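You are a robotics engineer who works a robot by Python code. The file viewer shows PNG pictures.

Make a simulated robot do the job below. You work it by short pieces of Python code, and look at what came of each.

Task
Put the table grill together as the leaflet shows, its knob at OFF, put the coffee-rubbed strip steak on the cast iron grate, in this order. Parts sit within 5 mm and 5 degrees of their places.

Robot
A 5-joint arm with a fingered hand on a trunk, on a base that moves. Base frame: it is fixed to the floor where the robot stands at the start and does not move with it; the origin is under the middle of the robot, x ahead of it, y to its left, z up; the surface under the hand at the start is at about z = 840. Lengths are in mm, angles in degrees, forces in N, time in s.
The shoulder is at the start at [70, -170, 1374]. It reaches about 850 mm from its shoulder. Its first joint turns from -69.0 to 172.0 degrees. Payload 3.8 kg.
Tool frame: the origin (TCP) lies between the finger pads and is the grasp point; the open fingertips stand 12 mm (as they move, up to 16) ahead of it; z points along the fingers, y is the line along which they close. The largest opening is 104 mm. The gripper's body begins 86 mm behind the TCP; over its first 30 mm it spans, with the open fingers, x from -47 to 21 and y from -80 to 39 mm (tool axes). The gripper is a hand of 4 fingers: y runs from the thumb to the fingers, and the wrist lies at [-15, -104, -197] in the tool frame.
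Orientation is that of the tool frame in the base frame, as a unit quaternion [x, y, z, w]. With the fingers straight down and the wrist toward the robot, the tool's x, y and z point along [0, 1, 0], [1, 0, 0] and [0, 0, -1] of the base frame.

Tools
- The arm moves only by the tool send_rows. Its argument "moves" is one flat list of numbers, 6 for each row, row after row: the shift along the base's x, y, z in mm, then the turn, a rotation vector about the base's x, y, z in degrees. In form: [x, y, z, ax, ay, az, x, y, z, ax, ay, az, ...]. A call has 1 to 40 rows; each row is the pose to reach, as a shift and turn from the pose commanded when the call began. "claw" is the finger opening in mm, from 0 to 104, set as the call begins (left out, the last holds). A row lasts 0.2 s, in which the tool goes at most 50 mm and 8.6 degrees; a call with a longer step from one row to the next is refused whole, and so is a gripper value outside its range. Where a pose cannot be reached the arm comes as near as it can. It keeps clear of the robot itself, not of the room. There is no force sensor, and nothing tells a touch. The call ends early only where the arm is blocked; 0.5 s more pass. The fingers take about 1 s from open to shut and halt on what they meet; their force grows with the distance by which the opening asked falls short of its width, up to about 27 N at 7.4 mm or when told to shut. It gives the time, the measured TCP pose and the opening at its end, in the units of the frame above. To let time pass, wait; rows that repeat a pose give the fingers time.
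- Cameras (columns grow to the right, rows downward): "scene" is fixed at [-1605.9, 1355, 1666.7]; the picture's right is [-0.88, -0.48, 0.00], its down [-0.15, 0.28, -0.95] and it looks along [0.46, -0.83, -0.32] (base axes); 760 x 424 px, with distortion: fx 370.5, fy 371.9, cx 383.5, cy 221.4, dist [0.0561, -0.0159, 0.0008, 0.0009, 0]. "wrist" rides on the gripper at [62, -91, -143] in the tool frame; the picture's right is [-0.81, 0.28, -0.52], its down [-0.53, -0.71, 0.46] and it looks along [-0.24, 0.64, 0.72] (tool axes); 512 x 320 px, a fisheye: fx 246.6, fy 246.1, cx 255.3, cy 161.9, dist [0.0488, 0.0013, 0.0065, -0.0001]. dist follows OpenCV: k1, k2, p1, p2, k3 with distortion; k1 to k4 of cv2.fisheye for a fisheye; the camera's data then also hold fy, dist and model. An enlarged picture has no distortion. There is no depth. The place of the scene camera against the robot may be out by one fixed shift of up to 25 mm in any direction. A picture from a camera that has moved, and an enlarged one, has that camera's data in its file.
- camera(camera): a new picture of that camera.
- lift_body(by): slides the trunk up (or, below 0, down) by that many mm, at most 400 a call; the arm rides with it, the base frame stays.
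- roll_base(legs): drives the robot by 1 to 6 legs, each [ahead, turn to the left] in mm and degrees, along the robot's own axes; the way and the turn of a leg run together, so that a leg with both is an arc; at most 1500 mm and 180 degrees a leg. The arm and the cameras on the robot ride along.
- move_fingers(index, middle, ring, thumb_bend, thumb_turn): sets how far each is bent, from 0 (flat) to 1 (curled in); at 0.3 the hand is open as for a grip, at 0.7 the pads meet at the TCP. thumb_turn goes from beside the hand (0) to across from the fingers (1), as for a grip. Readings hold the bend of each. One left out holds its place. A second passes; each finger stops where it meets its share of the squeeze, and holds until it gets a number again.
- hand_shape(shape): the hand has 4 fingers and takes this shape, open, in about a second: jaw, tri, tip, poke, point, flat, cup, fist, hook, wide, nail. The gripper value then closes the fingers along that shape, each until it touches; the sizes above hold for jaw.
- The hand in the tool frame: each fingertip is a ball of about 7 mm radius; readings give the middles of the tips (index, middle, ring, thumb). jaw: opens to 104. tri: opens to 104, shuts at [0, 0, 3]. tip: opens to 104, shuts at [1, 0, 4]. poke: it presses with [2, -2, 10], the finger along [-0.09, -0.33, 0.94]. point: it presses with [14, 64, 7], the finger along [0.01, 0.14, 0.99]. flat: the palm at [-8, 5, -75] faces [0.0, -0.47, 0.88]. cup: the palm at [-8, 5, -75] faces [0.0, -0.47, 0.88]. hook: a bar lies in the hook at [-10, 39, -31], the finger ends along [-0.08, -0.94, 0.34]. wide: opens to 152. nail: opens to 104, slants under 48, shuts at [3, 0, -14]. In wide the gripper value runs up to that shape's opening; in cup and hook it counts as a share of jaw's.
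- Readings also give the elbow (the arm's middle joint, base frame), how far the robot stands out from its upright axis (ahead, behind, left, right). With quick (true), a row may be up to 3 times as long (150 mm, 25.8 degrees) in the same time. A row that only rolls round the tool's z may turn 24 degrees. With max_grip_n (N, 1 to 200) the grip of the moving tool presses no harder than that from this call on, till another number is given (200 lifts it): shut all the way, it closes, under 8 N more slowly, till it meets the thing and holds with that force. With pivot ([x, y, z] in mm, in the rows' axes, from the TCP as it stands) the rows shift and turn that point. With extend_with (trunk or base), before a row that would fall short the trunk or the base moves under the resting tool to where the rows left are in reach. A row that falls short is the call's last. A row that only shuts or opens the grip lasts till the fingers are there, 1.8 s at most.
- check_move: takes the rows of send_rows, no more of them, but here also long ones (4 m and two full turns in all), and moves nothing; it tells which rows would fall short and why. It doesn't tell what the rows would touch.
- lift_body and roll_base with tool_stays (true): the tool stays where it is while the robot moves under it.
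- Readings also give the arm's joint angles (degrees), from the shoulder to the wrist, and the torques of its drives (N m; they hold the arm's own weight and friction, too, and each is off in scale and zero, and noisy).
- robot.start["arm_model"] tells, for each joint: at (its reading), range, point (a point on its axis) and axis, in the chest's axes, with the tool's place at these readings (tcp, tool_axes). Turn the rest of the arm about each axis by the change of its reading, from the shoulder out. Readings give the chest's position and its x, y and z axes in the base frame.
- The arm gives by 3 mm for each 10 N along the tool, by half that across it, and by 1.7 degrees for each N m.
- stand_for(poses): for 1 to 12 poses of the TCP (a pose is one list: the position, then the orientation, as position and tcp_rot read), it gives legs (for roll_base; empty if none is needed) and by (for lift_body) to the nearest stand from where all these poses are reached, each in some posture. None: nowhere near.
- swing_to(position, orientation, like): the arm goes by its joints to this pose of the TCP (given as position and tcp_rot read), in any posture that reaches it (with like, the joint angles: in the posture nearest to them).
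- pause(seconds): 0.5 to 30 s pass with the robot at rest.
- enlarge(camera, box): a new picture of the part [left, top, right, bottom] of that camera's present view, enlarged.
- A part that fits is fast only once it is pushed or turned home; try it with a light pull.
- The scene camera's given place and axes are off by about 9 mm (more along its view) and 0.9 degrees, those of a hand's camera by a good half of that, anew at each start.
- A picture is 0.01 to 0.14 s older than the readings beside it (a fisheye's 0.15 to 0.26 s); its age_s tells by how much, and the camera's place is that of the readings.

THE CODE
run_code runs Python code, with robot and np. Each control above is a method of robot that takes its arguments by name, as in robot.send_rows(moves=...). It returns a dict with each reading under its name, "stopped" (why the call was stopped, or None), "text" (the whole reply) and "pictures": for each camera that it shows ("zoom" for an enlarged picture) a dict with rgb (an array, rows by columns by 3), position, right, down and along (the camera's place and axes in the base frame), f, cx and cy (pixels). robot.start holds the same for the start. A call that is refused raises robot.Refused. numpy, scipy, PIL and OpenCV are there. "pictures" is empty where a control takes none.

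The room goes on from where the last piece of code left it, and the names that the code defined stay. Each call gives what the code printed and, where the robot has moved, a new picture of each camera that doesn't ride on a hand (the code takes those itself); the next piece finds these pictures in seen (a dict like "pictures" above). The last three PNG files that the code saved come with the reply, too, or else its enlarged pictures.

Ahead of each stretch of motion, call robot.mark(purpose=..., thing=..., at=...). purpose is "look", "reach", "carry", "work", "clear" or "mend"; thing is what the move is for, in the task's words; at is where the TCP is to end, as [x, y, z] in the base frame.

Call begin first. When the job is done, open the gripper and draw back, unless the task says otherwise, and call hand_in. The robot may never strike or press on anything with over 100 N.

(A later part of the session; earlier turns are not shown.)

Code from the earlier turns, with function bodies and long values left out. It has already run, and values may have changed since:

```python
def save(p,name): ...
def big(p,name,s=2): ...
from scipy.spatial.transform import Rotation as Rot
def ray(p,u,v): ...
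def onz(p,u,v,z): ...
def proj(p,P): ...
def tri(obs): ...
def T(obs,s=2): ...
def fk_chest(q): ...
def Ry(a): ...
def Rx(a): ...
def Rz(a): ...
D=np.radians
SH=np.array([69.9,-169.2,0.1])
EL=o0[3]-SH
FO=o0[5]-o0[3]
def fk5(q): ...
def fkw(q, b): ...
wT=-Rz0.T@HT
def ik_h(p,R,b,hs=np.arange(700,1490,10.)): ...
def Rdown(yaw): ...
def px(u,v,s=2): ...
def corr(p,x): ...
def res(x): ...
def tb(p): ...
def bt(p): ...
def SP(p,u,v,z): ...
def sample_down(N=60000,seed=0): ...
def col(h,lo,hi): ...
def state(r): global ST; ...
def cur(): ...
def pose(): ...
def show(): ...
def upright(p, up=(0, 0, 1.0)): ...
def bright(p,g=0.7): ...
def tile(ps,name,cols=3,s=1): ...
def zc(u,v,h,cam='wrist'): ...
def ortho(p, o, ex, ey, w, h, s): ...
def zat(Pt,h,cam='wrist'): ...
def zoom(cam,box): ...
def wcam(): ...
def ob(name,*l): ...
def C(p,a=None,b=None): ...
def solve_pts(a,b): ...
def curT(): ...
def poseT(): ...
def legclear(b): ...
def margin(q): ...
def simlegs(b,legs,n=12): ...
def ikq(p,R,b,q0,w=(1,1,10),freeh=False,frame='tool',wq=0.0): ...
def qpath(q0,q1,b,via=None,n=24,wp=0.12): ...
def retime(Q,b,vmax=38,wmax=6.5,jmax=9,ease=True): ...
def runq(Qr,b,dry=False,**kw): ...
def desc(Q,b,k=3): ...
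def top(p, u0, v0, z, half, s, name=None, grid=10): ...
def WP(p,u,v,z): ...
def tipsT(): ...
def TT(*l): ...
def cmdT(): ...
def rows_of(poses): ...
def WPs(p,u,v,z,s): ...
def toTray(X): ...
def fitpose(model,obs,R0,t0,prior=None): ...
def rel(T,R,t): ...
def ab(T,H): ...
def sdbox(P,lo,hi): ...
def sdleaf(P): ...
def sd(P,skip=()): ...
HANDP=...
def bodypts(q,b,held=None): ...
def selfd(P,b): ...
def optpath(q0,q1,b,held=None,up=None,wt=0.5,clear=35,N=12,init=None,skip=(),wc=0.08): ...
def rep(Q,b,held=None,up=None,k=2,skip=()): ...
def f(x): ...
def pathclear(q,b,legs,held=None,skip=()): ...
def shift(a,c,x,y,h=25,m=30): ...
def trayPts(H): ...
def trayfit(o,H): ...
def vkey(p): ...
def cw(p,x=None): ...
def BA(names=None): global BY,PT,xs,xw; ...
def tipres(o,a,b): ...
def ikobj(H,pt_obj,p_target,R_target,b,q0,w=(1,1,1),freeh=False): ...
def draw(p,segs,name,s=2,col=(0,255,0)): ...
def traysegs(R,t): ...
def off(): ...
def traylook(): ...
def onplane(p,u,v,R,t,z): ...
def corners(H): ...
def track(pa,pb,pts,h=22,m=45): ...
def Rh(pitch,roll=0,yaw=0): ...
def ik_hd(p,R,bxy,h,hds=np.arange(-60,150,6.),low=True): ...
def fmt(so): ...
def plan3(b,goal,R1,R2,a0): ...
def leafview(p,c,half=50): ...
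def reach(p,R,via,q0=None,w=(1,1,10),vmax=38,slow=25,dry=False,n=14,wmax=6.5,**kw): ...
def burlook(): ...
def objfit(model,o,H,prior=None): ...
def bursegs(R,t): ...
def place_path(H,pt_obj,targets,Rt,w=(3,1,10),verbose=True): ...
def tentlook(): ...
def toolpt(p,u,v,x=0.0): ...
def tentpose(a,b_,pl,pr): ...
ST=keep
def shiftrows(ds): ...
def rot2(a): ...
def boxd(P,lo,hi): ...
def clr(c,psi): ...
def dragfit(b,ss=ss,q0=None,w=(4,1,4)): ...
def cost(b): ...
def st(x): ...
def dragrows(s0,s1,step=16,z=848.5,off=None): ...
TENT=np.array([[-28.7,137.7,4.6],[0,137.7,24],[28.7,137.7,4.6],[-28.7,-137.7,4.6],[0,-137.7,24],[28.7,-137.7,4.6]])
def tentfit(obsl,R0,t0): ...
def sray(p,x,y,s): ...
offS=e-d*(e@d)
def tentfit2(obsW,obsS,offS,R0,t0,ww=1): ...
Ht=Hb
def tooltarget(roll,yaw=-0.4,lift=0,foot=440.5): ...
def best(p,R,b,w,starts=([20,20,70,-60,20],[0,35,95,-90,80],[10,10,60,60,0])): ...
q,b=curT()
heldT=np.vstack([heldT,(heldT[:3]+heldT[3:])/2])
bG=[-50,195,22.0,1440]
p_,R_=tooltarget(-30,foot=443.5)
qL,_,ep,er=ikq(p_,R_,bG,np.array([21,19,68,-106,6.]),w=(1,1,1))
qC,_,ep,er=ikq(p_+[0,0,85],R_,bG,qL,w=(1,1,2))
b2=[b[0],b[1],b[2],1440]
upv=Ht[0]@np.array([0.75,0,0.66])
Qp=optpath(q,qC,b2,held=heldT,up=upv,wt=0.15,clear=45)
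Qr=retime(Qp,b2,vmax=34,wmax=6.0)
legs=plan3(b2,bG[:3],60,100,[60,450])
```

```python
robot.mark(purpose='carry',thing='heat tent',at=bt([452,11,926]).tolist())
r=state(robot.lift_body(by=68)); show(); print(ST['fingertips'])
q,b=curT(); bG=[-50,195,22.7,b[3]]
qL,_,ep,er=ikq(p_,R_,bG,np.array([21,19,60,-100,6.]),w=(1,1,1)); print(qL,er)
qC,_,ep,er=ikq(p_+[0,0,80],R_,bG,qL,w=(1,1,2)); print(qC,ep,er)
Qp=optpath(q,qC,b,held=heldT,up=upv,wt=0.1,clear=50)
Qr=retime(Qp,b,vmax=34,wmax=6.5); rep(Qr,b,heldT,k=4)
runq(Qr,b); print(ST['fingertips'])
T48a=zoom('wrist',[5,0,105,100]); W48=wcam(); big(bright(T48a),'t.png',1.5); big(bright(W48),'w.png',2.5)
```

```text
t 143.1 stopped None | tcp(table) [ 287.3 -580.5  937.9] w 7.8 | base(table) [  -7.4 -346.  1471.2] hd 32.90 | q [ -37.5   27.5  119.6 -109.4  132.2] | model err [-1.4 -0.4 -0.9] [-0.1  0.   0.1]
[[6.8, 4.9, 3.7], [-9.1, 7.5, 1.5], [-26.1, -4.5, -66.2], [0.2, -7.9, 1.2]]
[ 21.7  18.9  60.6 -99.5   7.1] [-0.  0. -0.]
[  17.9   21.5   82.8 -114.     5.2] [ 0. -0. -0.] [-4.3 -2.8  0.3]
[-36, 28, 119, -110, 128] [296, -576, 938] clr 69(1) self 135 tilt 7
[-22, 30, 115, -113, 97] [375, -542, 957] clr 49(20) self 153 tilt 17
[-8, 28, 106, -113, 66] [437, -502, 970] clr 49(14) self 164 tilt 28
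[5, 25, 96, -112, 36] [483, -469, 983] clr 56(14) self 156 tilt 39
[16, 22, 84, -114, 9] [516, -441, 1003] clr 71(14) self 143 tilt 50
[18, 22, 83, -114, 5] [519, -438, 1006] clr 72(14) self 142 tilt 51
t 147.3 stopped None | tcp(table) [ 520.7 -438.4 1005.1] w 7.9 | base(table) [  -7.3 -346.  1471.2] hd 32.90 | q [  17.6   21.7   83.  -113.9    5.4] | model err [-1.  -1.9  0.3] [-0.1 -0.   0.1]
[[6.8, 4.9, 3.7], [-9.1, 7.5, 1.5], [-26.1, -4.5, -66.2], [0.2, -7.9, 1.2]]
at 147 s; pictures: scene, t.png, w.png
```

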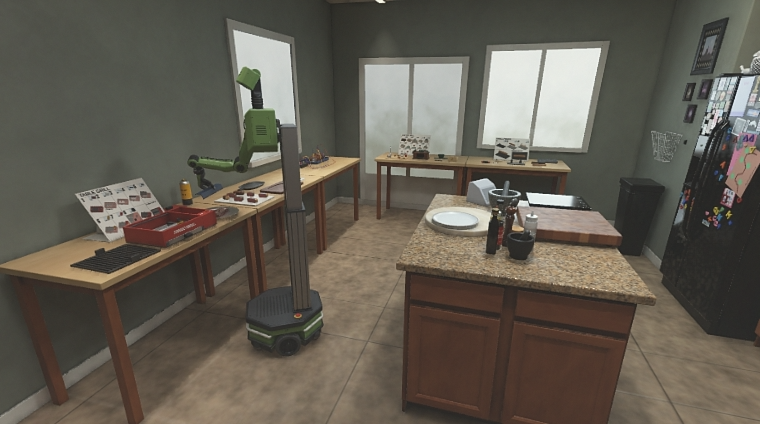

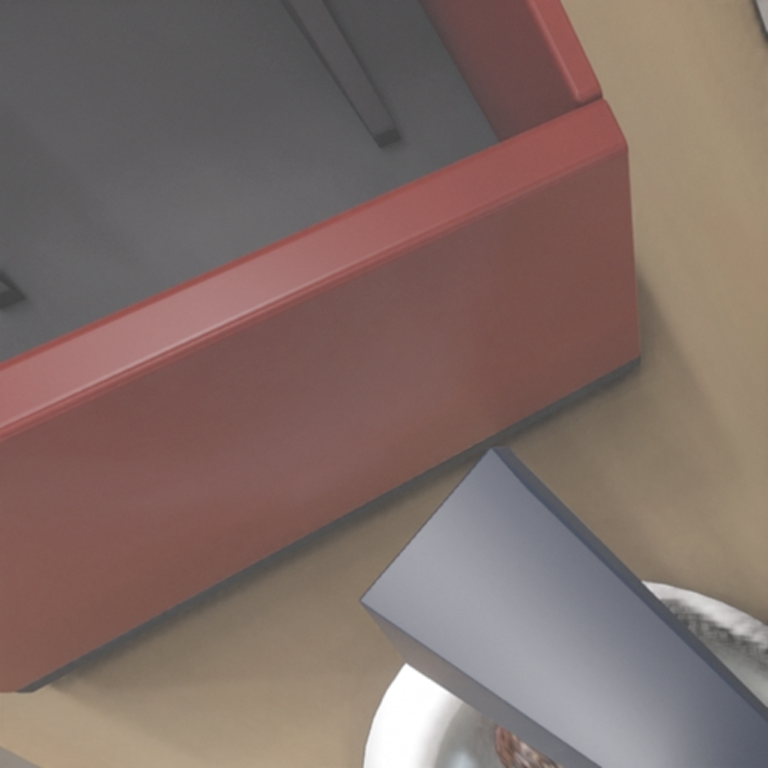

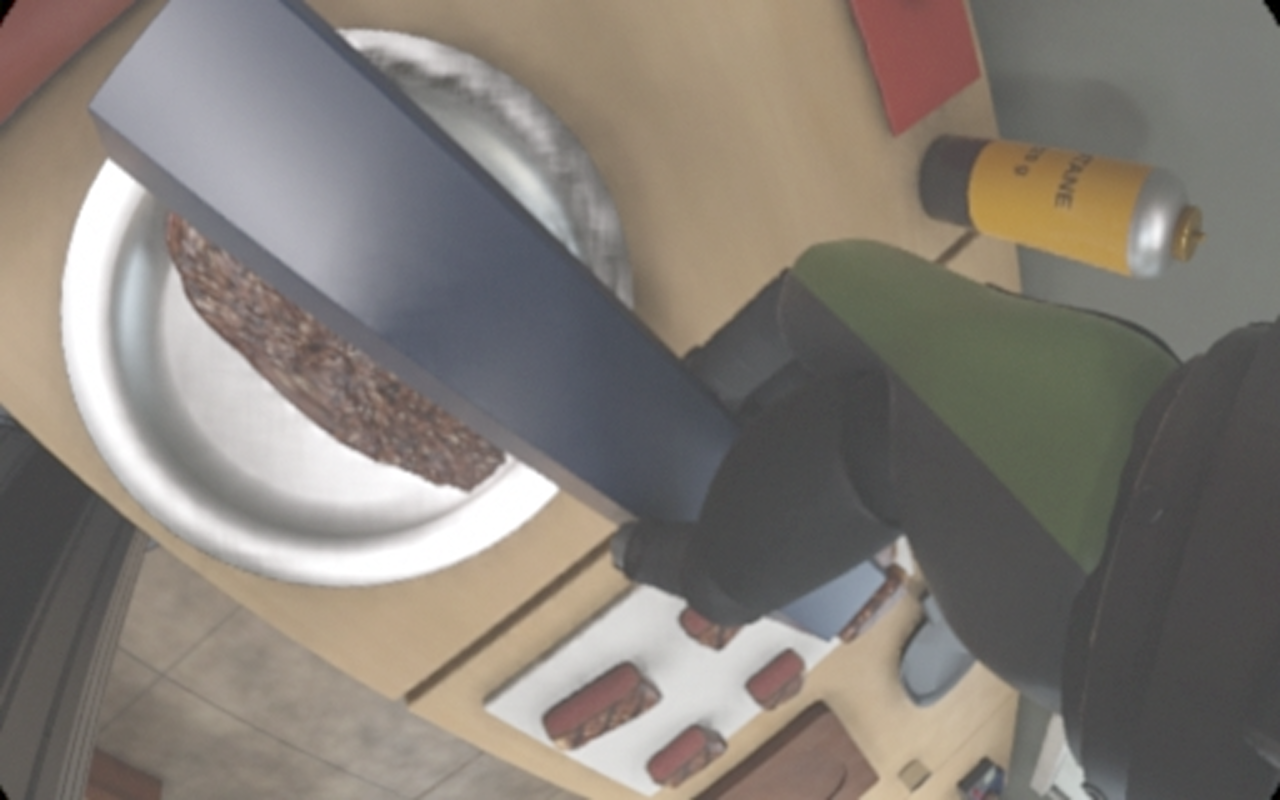

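```python
T48b=zoom('wrist',[295,205,375,285]); W48s=zoom('wrist',[20,30,240,250]); W48k=zoom('wrist',[350,10,490,150])
S48=zoom('scene',[185,178,230,208]); big(bright(T48b),'t.png',1.5); big(bright(S48),'s.png',1.6)
```

```text
at 147 s; pictures: t.png, s.png
```

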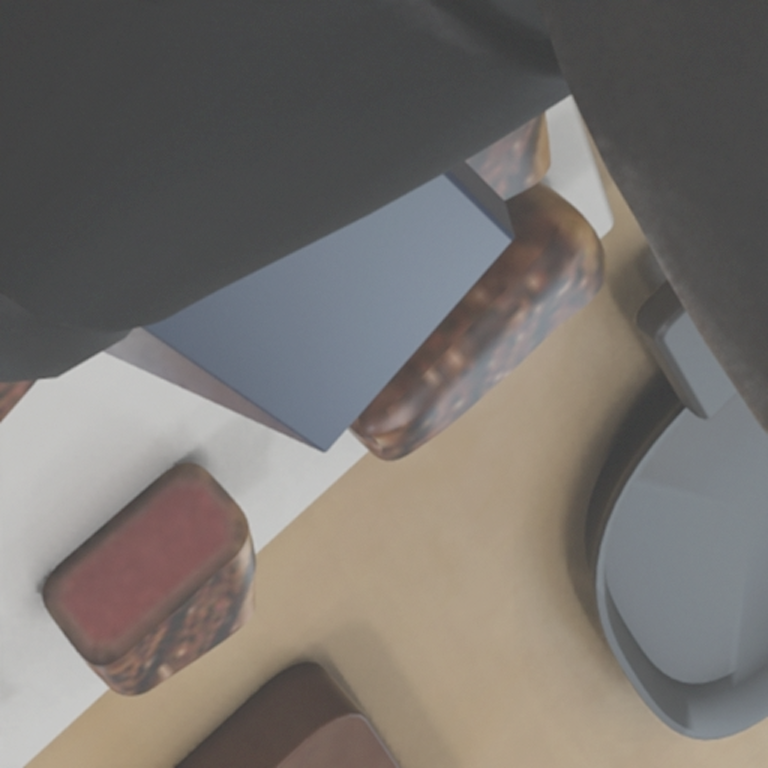

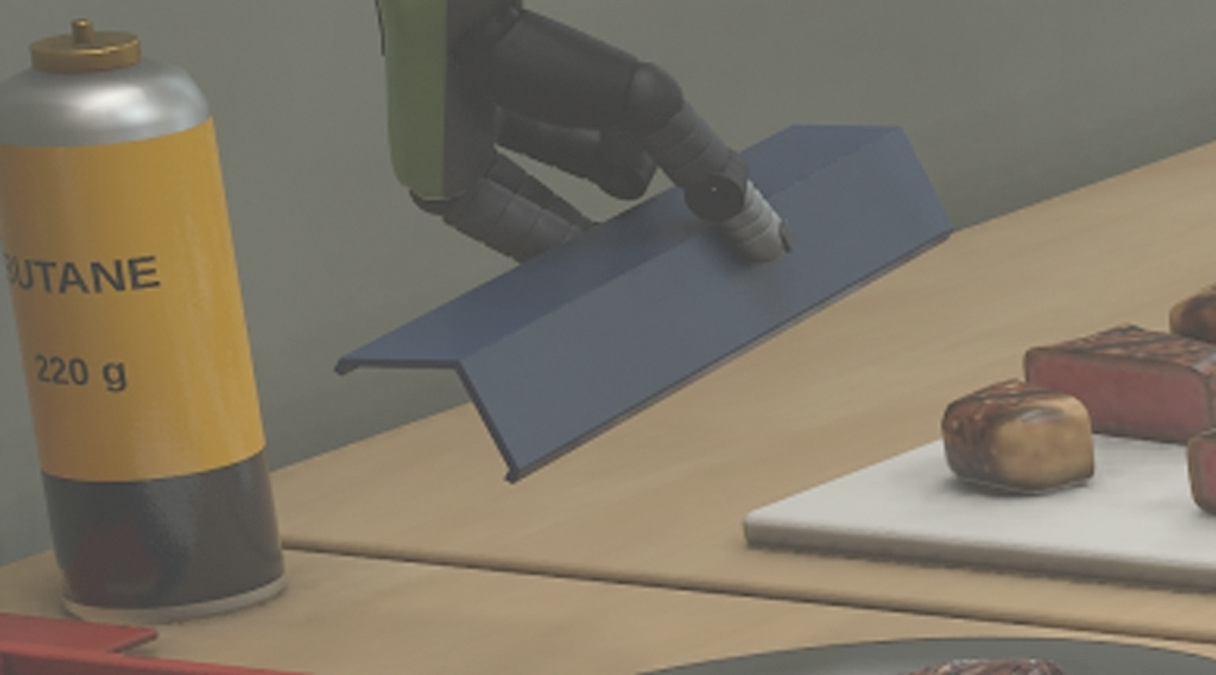

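```python
R0,t0=ab(poseT(),Ht)
obsW=[(T48a,492,448,1.5,2),(T48a,361,600,1.5,1),(T48b,512,238,1.5,5),(T48b,325,450,1.5,4),(T48a,406,662,1.5,0)]
Ht=tentfit2(obsW,[],offS,R0,t0)
heldT=TENT@Ht[0].T+Ht[1]; heldT=np.vstack([heldT,(heldT[:3]+heldT[3:])/2])
p_,R_=tooltarget(-30,foot=443.5); q,b=curT()
print(p_,ik_hd(p_,R_,(-50,195),b[3]))
legs=plan3(b,[-50,195,22.7],30,60,[60,450]); print(legs); pathclear(q,b,legs,heldT)
```

```text
res [0.2 0.2 0.1 0.1 0.3] pos [ 528.6 -408.4  996.6] ypr [ 12.5  -0.4 -34.5] | in tool [ 10.4  20.  -81.9] [11.1 26.7 13.9]
 tips in tent [[-11.5, -23.4, 8.1], [-4.1, -37.8, 9.5], [61.7, -28.3, 33.9], [-9.7, -26.5, 22.3]]
[454.7  12.6 920.7] [(24.40507352203633, array([ 21.8,  19.8,  58.3, -98.6,   7.7]))]
[[36.011459285346575, 68.77682103858528], [451.60910816453503, 0.0], [82.6994783552478, -78.97218462815337]]
leg clear 48 arm clear 32 at step 4 end [-50.  195.   22.7] base u range -87 6
at 147 s; pictures: none, as the robot has not moved
```

```python
legs=plan3(b,[-50,195,24.3],30,60,[60,450]); print(legs)
r=state(robot.roll_base(legs=legs)); show(); print(ST['fingertips'])
q,b=curT(); print(ik_hd(p_,R_,b[:2],b[3]))
T49a=zoom('wrist',[5,0,105,100]); T49b=zoom('wrist',[295,205,375,285]); W49=wcam(); tile([bright(T49a),bright(T49b)],'t.png',2,1.5); big(bright(W49),'w.png',3)
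```

```text
[[35.902645488849515, 68.56900199551605], [452.28194540347357, 0.0], [80.80633468033913, -77.16436558508414]]
t 156.5 stopped None | tcp(table) [ 450.8   34.9 1005.7] w 7.9 | base(table) [ -58.2  199.4 1471.6] hd 25.29 | q [  17.7   21.7   82.9 -114.1    5.3] | model err [-0.1  1.7  0.6] [-0.1 -0.1  0. ]
[[8.3, 5.5, 2.7], [-10.0, 7.3, 2.8], [-26.1, -4.5, -66.2], [0.2, -7.9, 1.2]]
[(24.48640857932077, array([ 23.5,  20.3,  55.2, -97.2,   7. ]))]
at 156 s; pictures: scene, t.png, w.png
```

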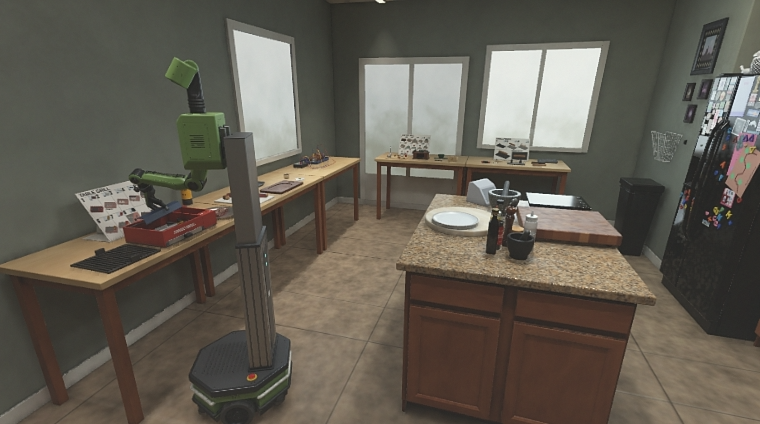

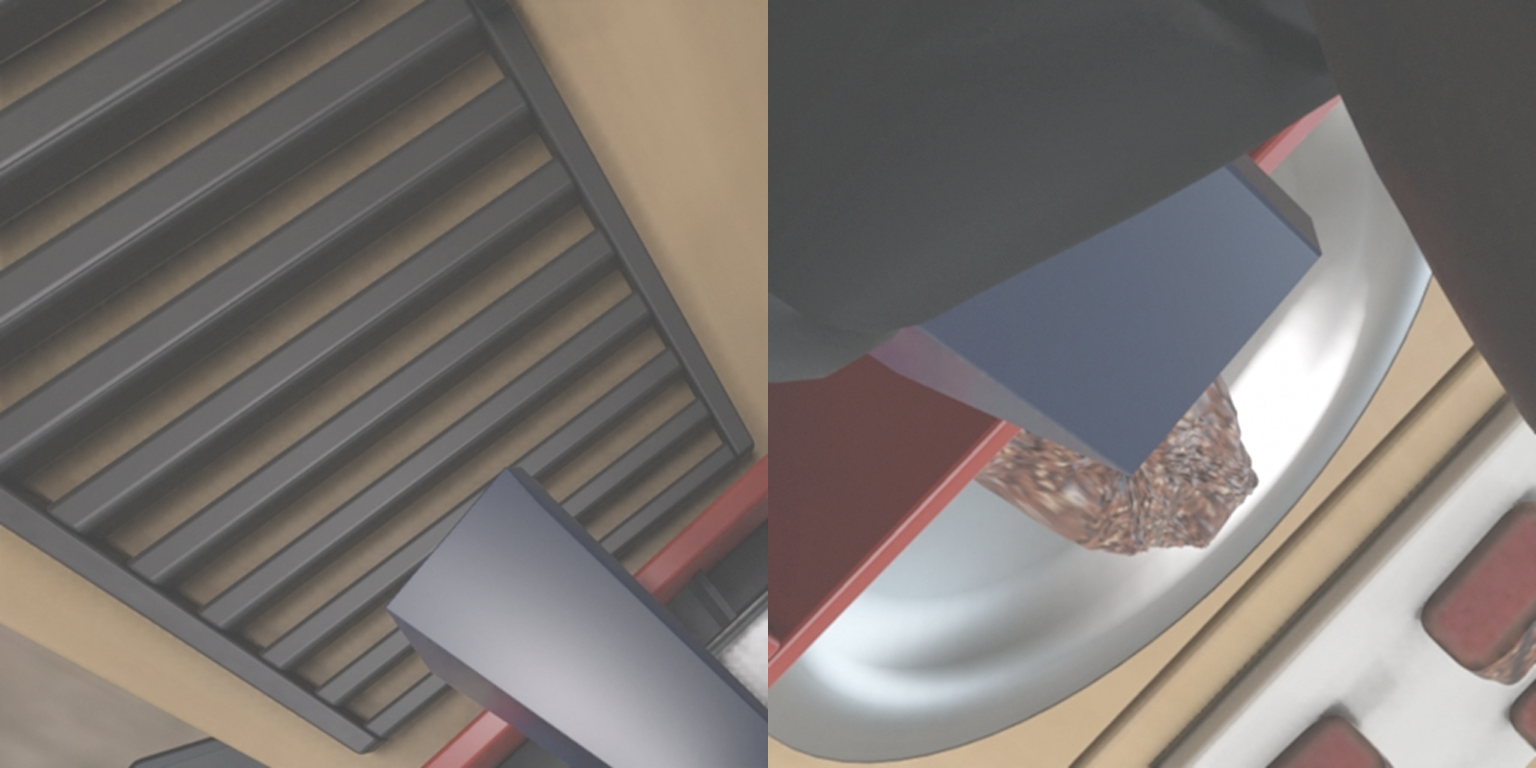

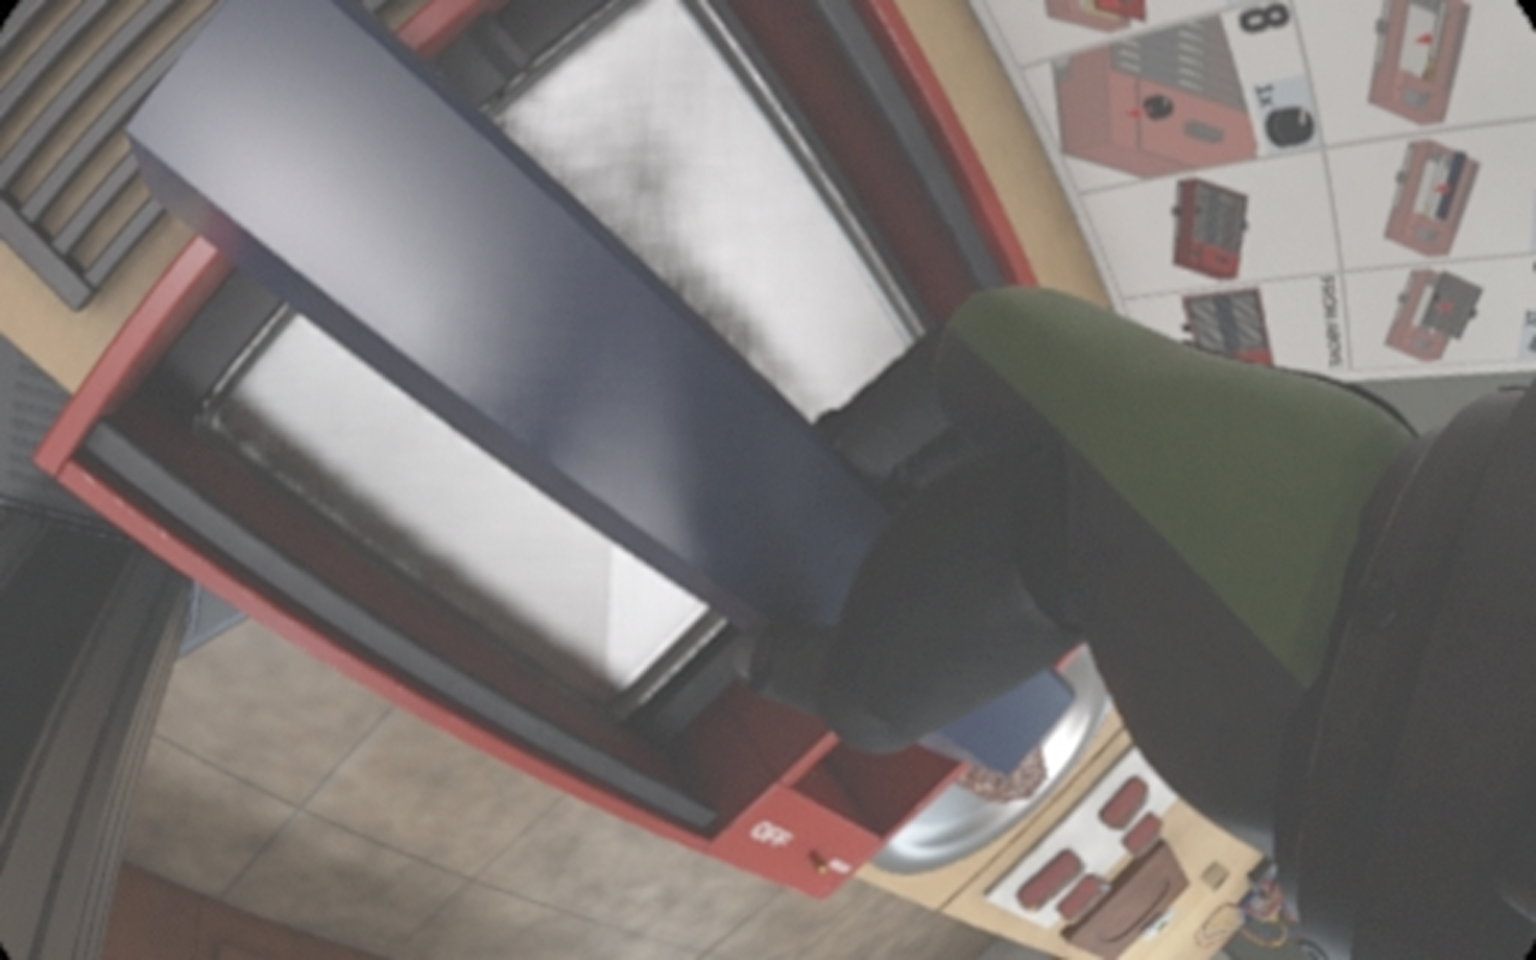

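```python
R0,t0=ab(poseT(),Ht)
obsW=[(T49a,509,467,1.5,2),(T49a,387,607,1.5,1),(T49b,1322-768,253,1.5,5),(T49b,1131-768,474,1.5,4),(T49a,431,667,1.5,0)]
Ht=tentfit2(obsW,[],offS,R0,t0)
W49g=zoom('wrist',[0,0,110,110])
def tentq(roll,lift,foot=443.5,dv=0,q0=None,w=(4,0.5,4),du=0):
    q,b=curT(); Rt=Rz(D(-0.4))@Ry(D(roll))
    qq,_,e,a=ikobj(Ht,[-28.7,0,0],np.array([foot+du,40.3+dv,897.+lift]),Rt,b,q if q0 is None else q0,w=w); return qq,e,a
for lift in (52,30,15,0): print(lift,tentq(-30,lift))
```

```text
res [0.4 0.4 0.3 0.3 0.5] pos [465.1  63.6 994.2] ypr [  5.   -3.1 -34.3] | in tool [  8.3  18.2 -81.2] [15.  27.3 13.9]
 tips in tent [[-12.0, -21.7, 10.4], [-6.6, -39.2, 12.1], [60.4, -31.1, 36.7], [-11.0, -27.0, 25.2]]
52 (array([  39.9,   21.8,   29.7, -103.2,   -3.4]), array([ 0.,  0., -0.]), array([-0.4, 17.6,  0.1]))
30 (array([ -1.2,  25.5,  97.8, -92.1,  25.2]), array([-0.,  0., -0.]), array([ -1.3, -27.9,   0.2]))
15 (array([  0.3,  24.5,  93.3, -90.8,  23.7]), array([-0.,  0., -0.]), array([ -1.3, -25.8,   0.2]))
0 (array([  2.1,  23.5,  88.5, -89.4,  22.2]), array([ 0.,  0., -0.]), array([ -1.3, -23.5,   0.2]))
at 156 s; pictures: 484_zoom.png
```

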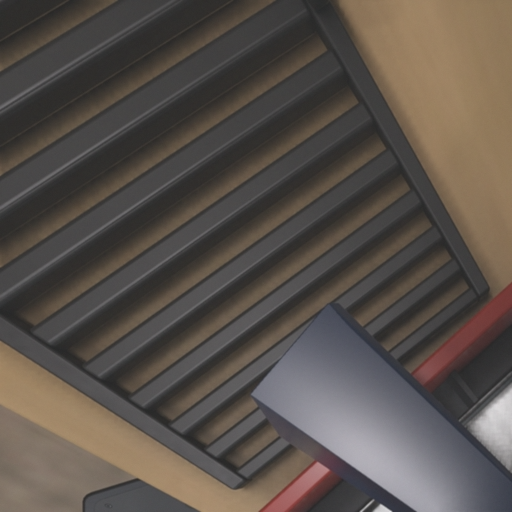

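```python
q,b=curT()
for roll in (-28,-32):
  for lift in (52,0):
    p_,R_=tooltarget(roll,lift=lift,foot=443.5); print(roll,lift,ik_hd(p_,R_,b[:2],b[3]), tentq(roll,lift,w=(2,1,3))[::2])
```

```text
-28 52 [(20.428108009851563, array([  25.9,   18.7,   63.7, -108. ,    2.7]))] (array([  24.8,   22.1,   61.7, -110. ,    4.4]), array([-4.6,  2.9,  0.7]))
-28 0 [(21.883180025902835, array([ 26.8,  18.4,  51.2, -96.8,   4. ]))] (array([ 26.8,  20.6,  48.5, -97.9,   5. ]), array([-2.9,  2.4,  0.4]))
-32 52 [(20.070239989587613, array([  22.8,   18.7,   70. , -107.5,    4.5]))] (array([  20.3,   22.5,   70.5, -109.9,    7.4]), array([-5.2,  1.5,  0.6]))
-32 0 [(21.457873764861336, array([ 23. ,  18.3,  58.8, -96.9,   5.9]))] (array([ 21.2,  20.9,  59.3, -98.7,   8.2]), array([-3.6,  1.1,  0.4]))
at 156 s; pictures: none, as the robot has not moved
```

```python
r=state(robot.roll_base(legs=[[0,-4.1]])); show()
q,b=curT(); qg,e,a=tentq(-30,50,w=(2,1,3)); print(qg,a)
Qr=[q+(qg-q)*s for s in (0.25,0.6,0.88,1,1)]; runq(Qr,b); print(ST['fingertips'])
T50a=zoom('wrist',[5,0,105,100]); T50b=zoom('wrist',[295,205,375,285]); W50=wcam(); tile([bright(T50a),bright(T50b)],'t.png',2,1.5); big(bright(W50),'w.png',3)
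S50=zoom('scene',[120,195,220,250]); big(bright(S50),'s.png',2)
```

```text
t 157.5 stopped None | tcp(table) [ 438.9    1.3 1006.5] w 7.9 | base(table) [ -57.8  200.5 1471.2] hd 21.24 | q [  17.6   21.7   82.9 -114.1    5.3] | model err [-1.   0.3 -1.2] [-0.  0. -0.]
[  23.8   19.5   66.7 -108.     4.1] [-1.   0.4  0.1]
t 159.0 stopped None | tcp(table) [452.   11.4 972.9] w 7.9 | base(table) [ -57.3  199.8 1471.9] hd 21.27 | q [  23.7   19.4   66.9 -107.9    4.3] | model err [0.4 1.6 0.2] [ 0.1 -0.1 -0. ]
[[8.3, 5.5, 2.7], [-10.0, 7.3, 2.8], [-26.1, -4.5, -66.2], [0.2, -7.9, 1.2]]
at 159 s; pictures: scene, t.png, w.png, s.png
```

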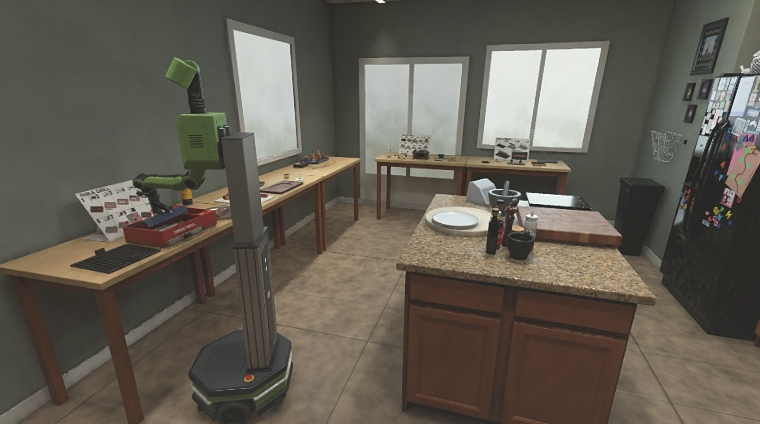

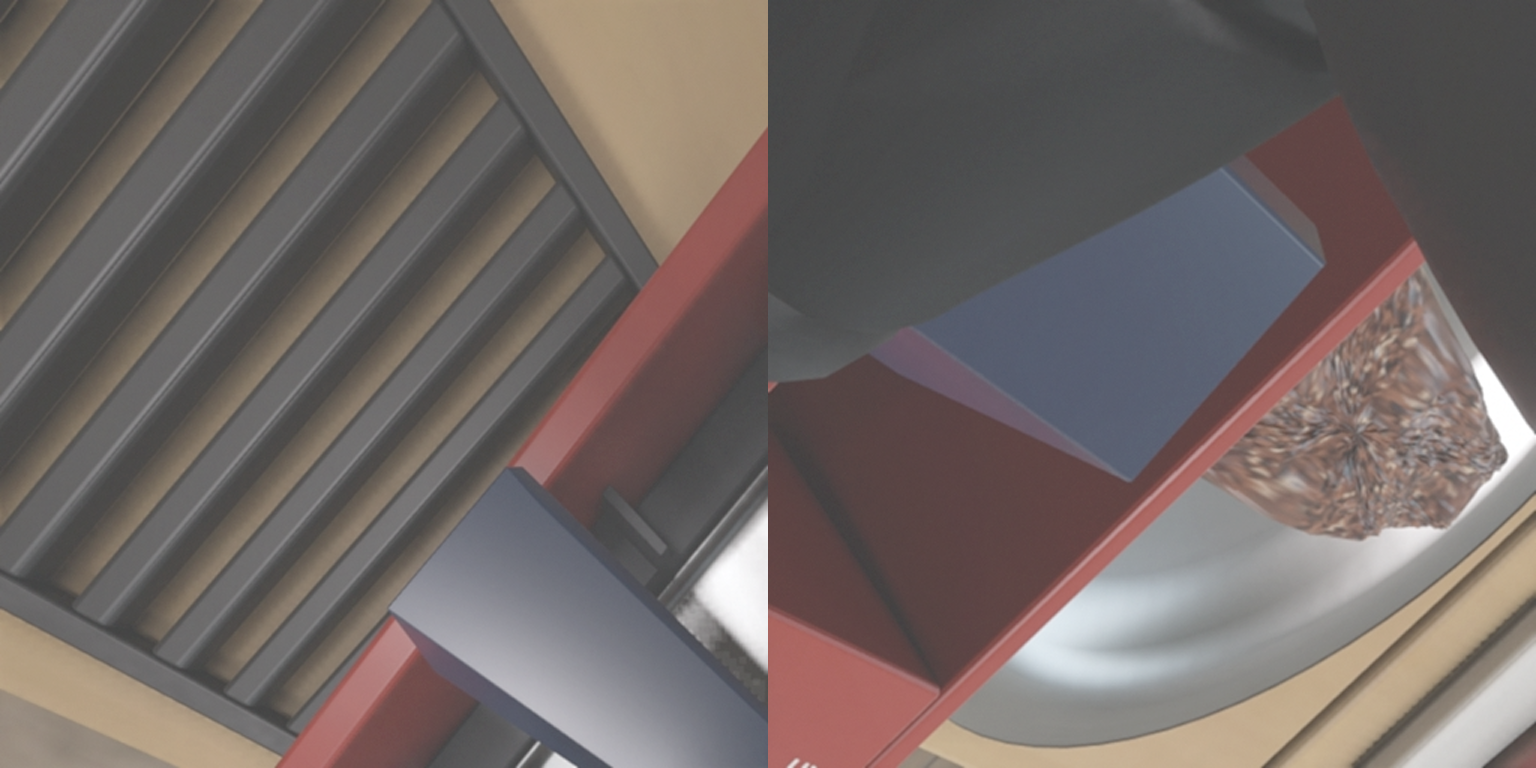

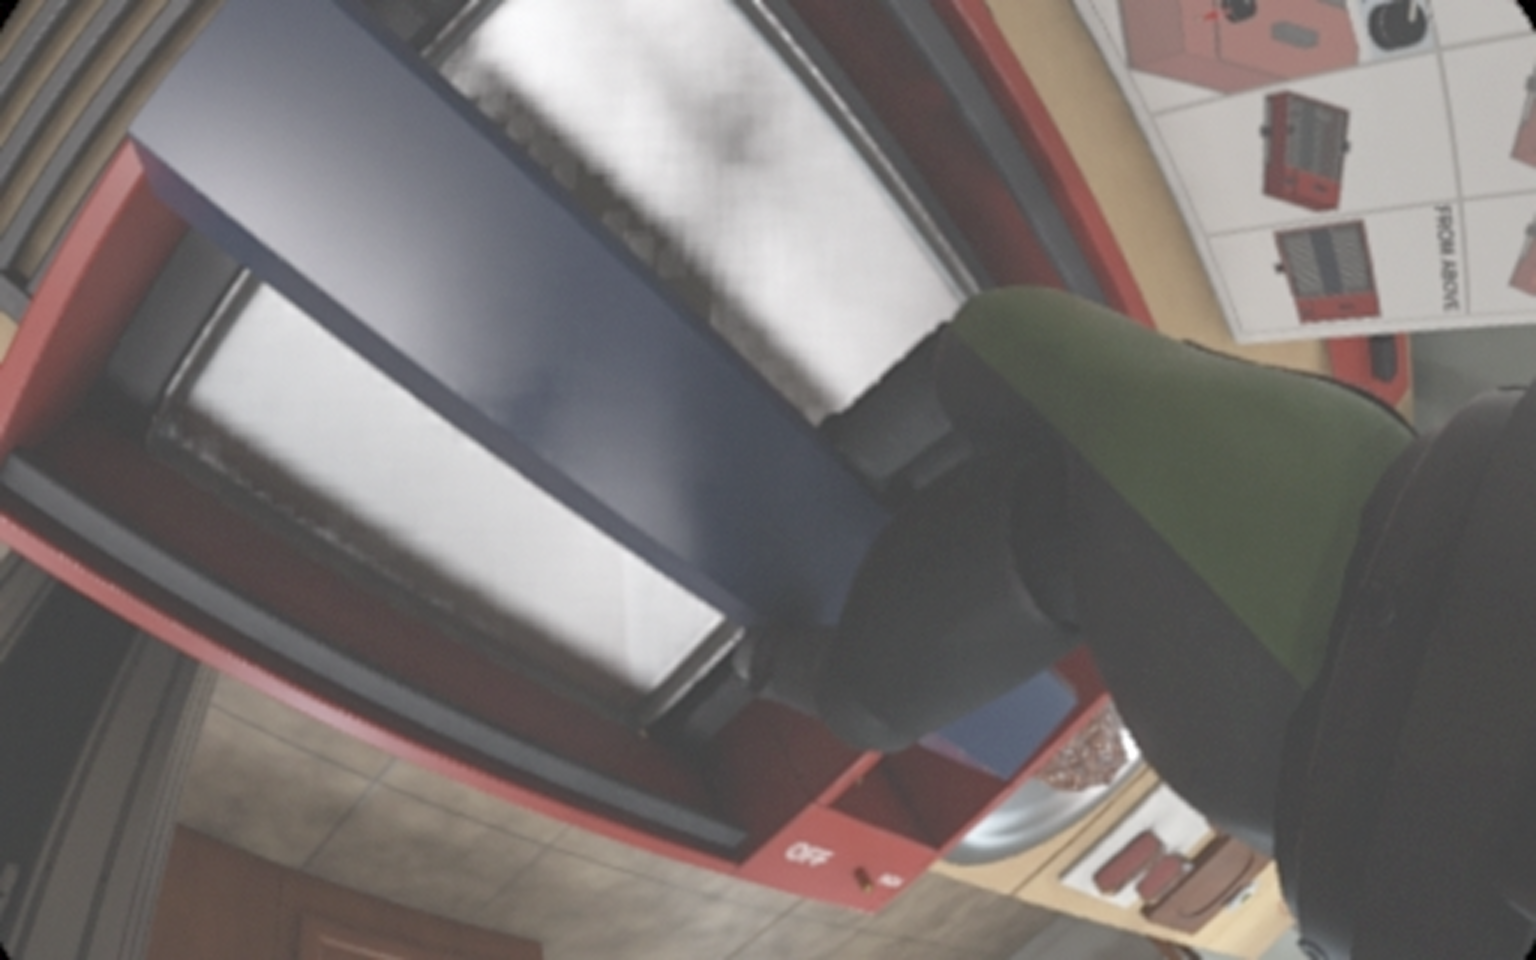

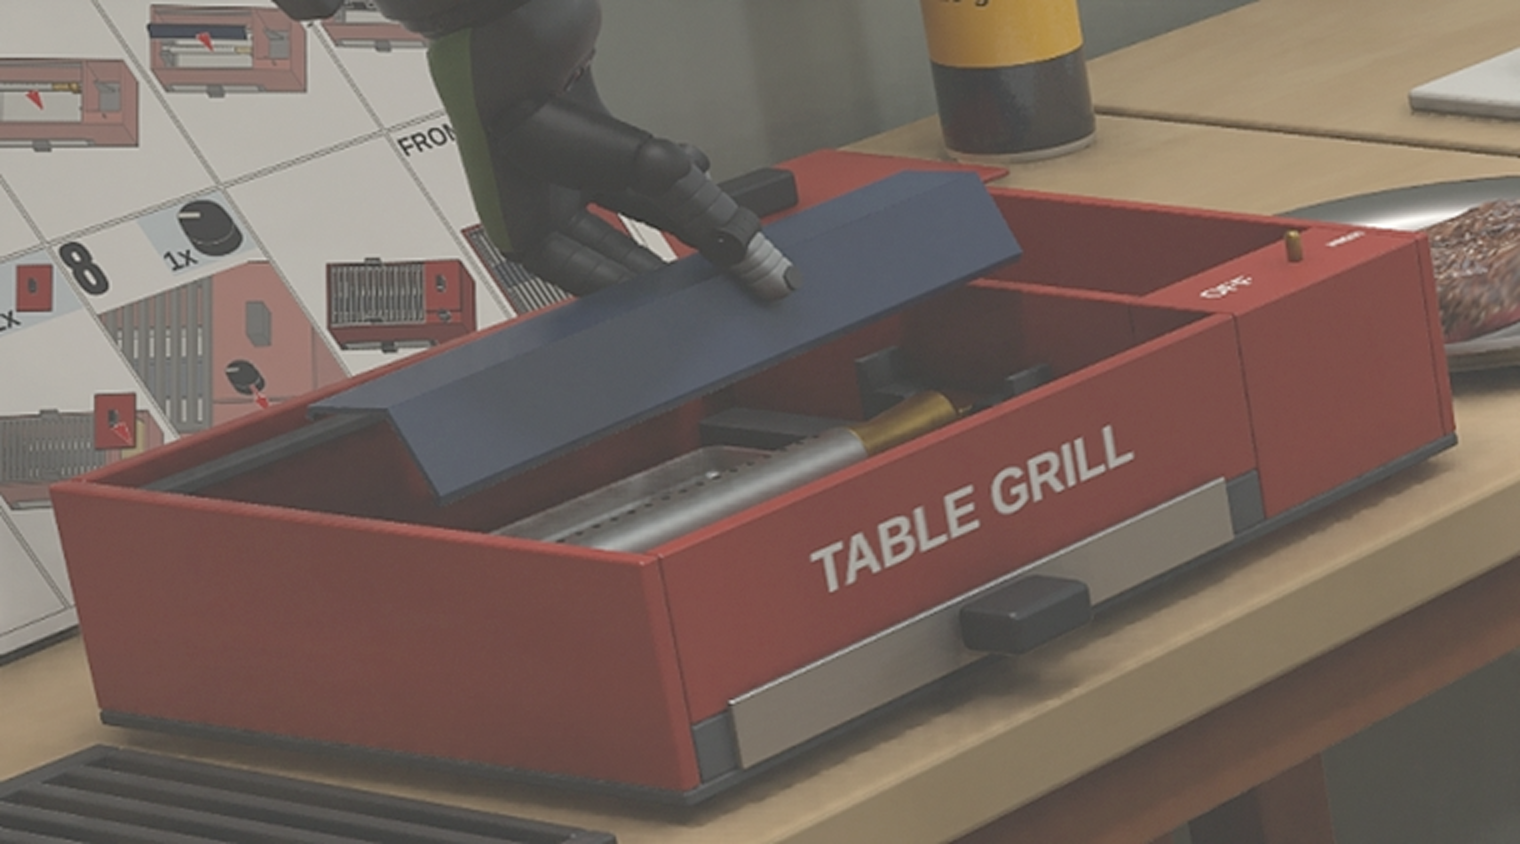

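```python
R0,t0=ab(poseT(),Ht)
obsW=[(T50a,510,467,1.5,2),(T50a,389,608,1.5,1),(T50b,1325-768,265,1.5,5),(T50b,1131-768,482,1.5,4),(T50a,433,668,1.5,0)]
Ht=tentfit2(obsW,[],offS,R0,t0); R_,t_=ab(poseT(),Ht); print(np.round(TENT@R_.T+t_,1)); print('feet',np.round([R_@[-28.7,y,0]+t_ for y in(137.7,-137.7)],1))
print('rim outer',[WPs(T50a,x,y,940.4,1.5) for x,y in((768,128),(512,462),(275,766))])
print('rim inner',[WPs(T50a,x,y,940.4,1.5) for x,y in((768,182),(538,484),(322,766))])
print('stop',[WPs(T50a,x,y,910,1.5) for x,y in((608,486),(668,548),(604,497),(660,555))])
print('front right inner corner',WPs(W50,740,866,940.4,3),'divider',WPs(W50,868,752,940.4,3),WPs(W50,880,754,940.4,3))
```

```text
res [0.2 0.2 0.2 0.2 0.4] pos [466.8  36.5 964. ] ypr [ -0.4  -1.  -30.3] | in tool [  8.4  18.4 -81.8] [12.4 24.1 13.8]
 tips in tent [[-12.3, -19.1, 7.4], [-6.8, -36.6, 9.1], [60.5, -28.3, 32.9], [-11.0, -24.4, 22.2]]
[[ 440.6  174.1  951.2]
 [ 455.6  174.6  982.4]
 [ 490.2  174.3  980.1]
 [ 438.7 -101.2  955.8]
 [ 453.7 -100.8  987. ]
 [ 488.3 -101.1  984.8]]
feet [[ 442.9  174.1  947.2]
 [ 441.  -101.3  951.9]]
rim outer [array([587. , 187.9, 940.4]), array([492.2, 188.1, 940.4]), array([391.4, 188.9, 940.4])]
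rim inner [array([581.2, 183.1, 940.4]), array([492.8, 182.7, 940.4]), array([397.4, 182.4, 940.4])]
stop [array([508.5, 180.8, 910. ]), array([509.1, 160.8, 910. ]), array([505.3, 180. , 910. ]), array([505.5, 161.3, 910. ])]
front right inner corner [348.9 -96.7 940.4] divider [420.1 -96.9 940.4] [ 421.7 -103.3  940.4]
at 159 s; pictures: none, as the robot has not moved
```

```python
offs=[]
for (x,y),P in (((651,564),[341.3,189.2,940.4]),((50,486),[599.5,187.7,940.4]),((1429,233),[338.7,-207,940.4]),((788,281),tipsT()[3]+[-1,1,0])):
    o,d=sray(S50,x,y,2); e=np.array(P)-o; offs.append(e-d*(e@d)); print(np.round(offs[-1],1))
oS=np.mean(offs[:3],0)
obsS=[(S50,308,407,2,2),(S50,388,408,2,1),(S50,442,494,2,0),(S50,908,170,2,5),(S50,977,173,2,4),(S50,1022,251,2,3)]
H_=tentfit2(obsW,obsS,oS,R_,t_,ww=3); R2,t2=ab(poseT(),H_); print('feet',np.round([R2@[-28.7,y,0]+t2 for y in(137.7,-137.7)],1))
```

```text
[2.8 2.8 0.5]
[ 0.2  0.5 -0.6]
[ 1.7  1.8 -0.9]
[ 4.3  4.4 -0. ]
res [1.2 1.6 0.2 0.5 0.8 1.5 0.4 0.5 0.2 0.8 1. ] pos [466.6  37.1 963.3] ypr [ -0.3  -1.4 -29.9] | in tool [  8.1  18.  -81.4] [12.7 24.9 13.5]
 tips in tent [[-11.9, -19.7, 7.7], [-6.5, -37.2, 9.4], [60.7, -29.4, 33.6], [-10.8, -25.1, 22.5]]
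feet [[ 442.6  174.5  945.5]
 [ 440.9 -100.8  952.4]]
at 159 s; pictures: none, as the robot has not moved
```

```python
Ht=H_; Rt=Rz(D(-0.4))@Ry(D(-30))
Qr,b=place_path(Ht,[-28.7,0,0],[[443,41.5,948.5],[443.5,42.6,946],[443.5,42.6,939],[443.5,42.6,929],[443.5,42.6,920],[443.5,42.6,915],[443.5,42.6,915]],Rt,w=(2,1,3))
runq(Qr,b); print(ST['fingertips'])
T51a=zoom('wrist',[5,0,105,100]); T51b=zoom('wrist',[295,205,375,285]); tile([bright(T51a),bright(T51b)],'t.png',2,1.5)
S51=zoom('scene',[120,195,220,250]); big(bright(S51),'s.png',2)
```

```text
offset [-0.8 -1.2  0. ] last [  25.1   18.1   58.2 -100.3    4.6] [ 0.  0. -0.] [-0.  0.  0.]
t 160.7 stopped None | tcp(table) [454.9  16.4 936.6] w 7.3 | base(table) [ -57.4  199.5 1471.9] hd 21.27 | q [  25.4   18.    57.6 -100.1    4.5] | model err [-0.5  1.5  0.9] [ 0.   0.2 -0.1]
[[8.3, 5.5, 2.7], [-10.0, 7.3, 2.8], [-26.1, -4.5, -66.2], [0.2, -7.9, 1.2]]
at 161 s; pictures: scene, t.png, s.png
```

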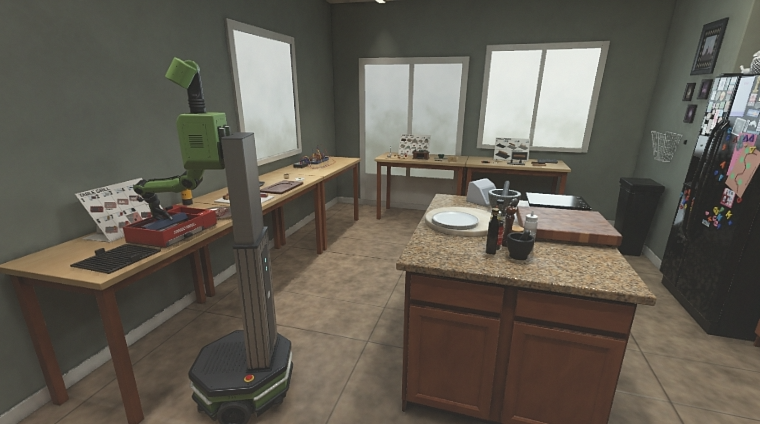

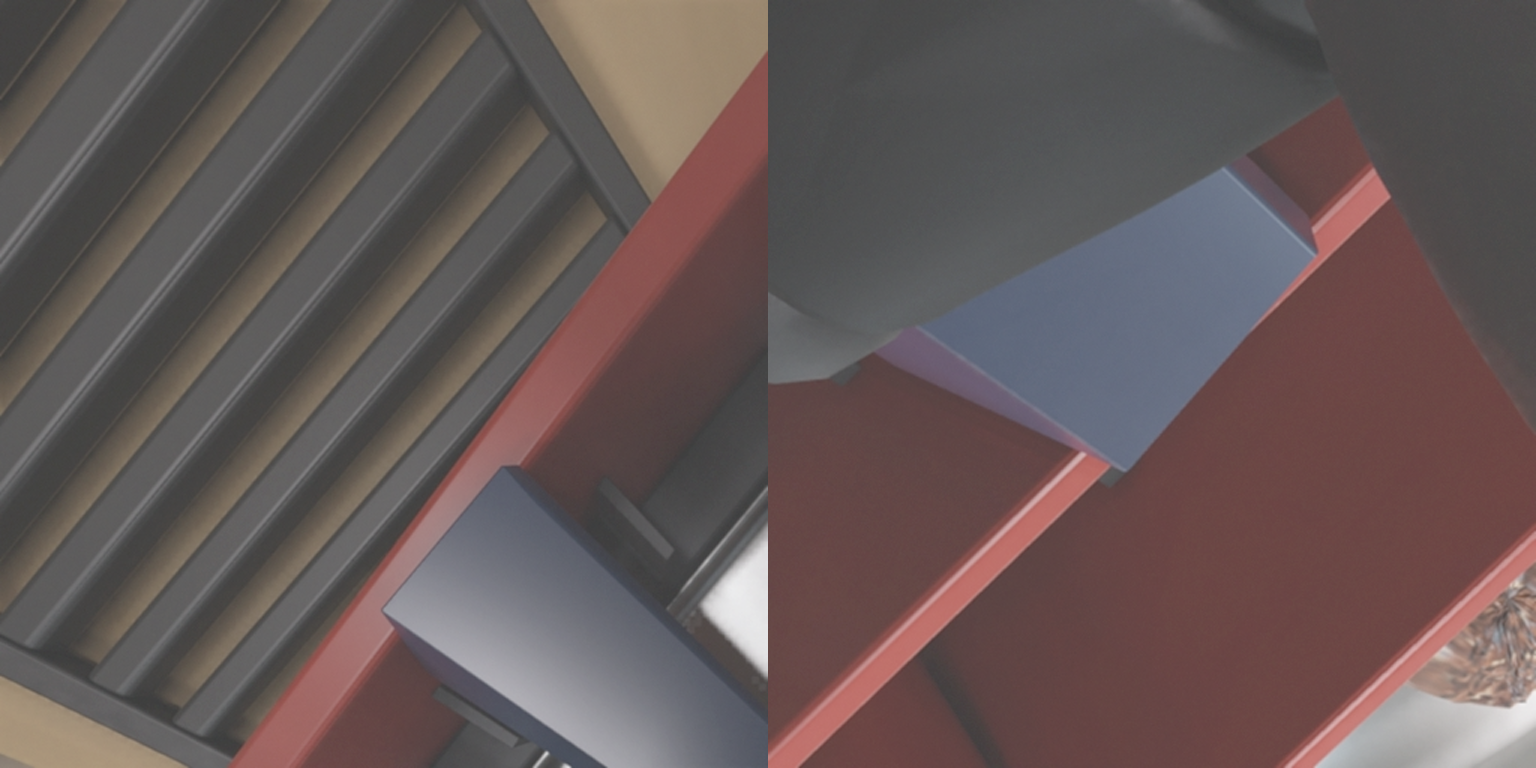

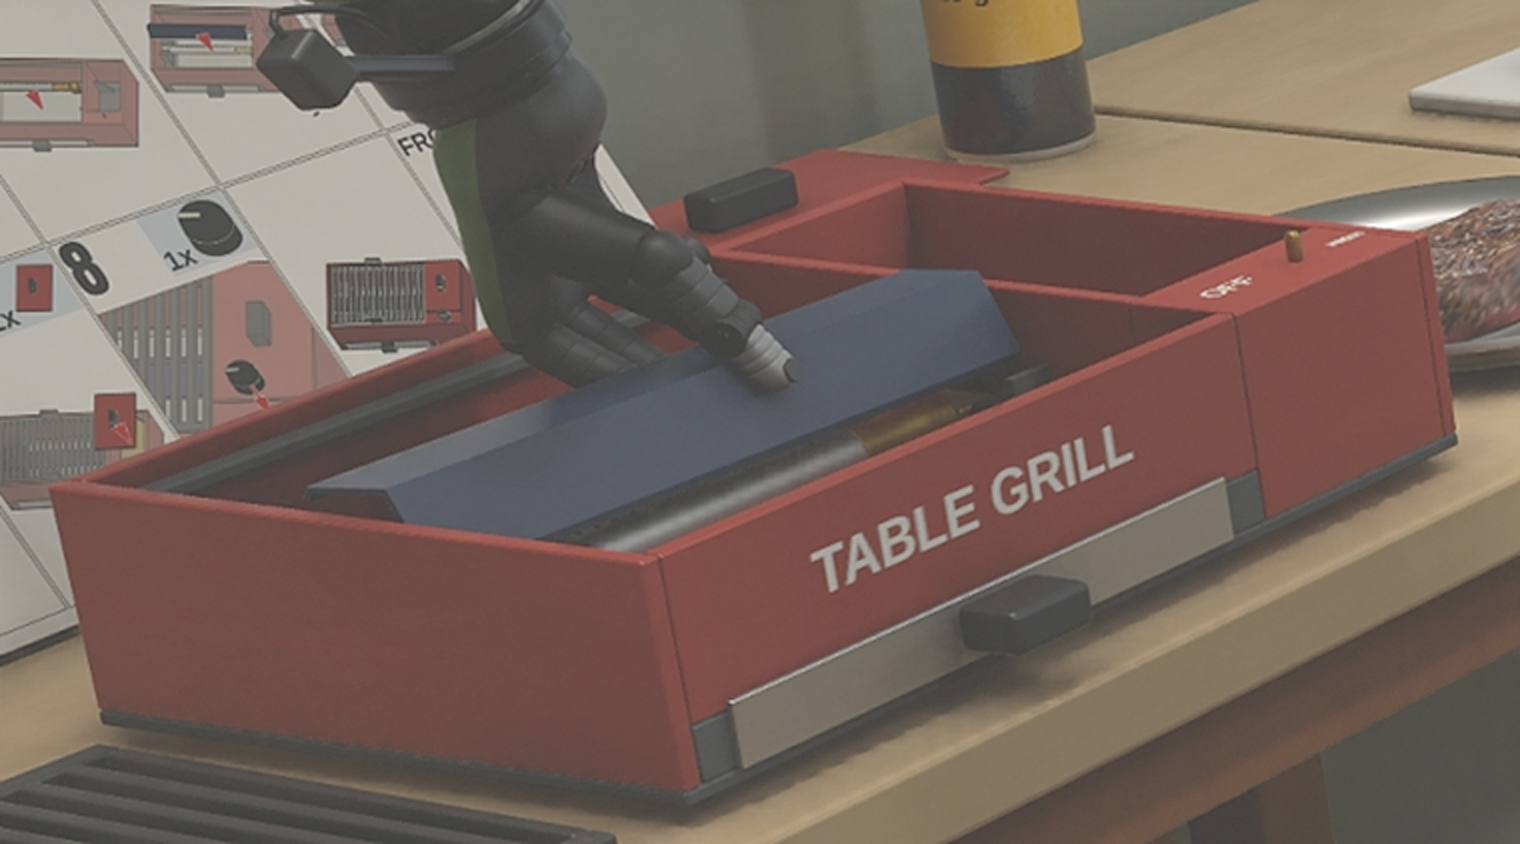

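```python
R0,t0=ab(poseT(),Ht)
obsW=[(T51a,504,466,1.5,2),(T51a,383,610,1.5,1),(T51b,1317-768,255,1.5,5),(T51b,1127-768,472,1.5,4)]
Hn=tentfit2(obsW,[],offS,R0,t0); R2,t2=ab(poseT(),Hn); print('feet',np.round([R2@[-28.7,y,0]+t2 for y in(137.7,-137.7)],1))
print('stops',[WPs(T51a,x,y,910,1.5) for x,y in((599,487),(667,558),(442,686),(521,738))])
print('old',np.round([R0@[-28.7,y,0]+t0 for y in(137.7,-137.7)],1))
```

```text
res [0.  0.  0.1 0.1] pos [467.7  43.  928.1] ypr [ -0.4   1.2 -29.1] | in tool [  8.9  18.9 -80.7] [11.  25.7 12.5]
 tips in tent [[-10.3, -20.4, 6.5], [-4.7, -37.8, 8.5], [61.9, -28.8, 33.8], [-9.4, -25.5, 21.4]]
feet [[443.6 181.1 917.1]
 [441.6 -94.2 911.3]]
stops [array([505. , 180.4, 910. ]), array([505. , 161.5, 910. ]), array([437.1, 180.8, 910. ]), array([437.1, 161.6, 910. ])]
old [[445.5 180.1 913.4]
 [444.  -95.3 913.2]]
at 161 s; pictures: none, as the robot has not moved
```

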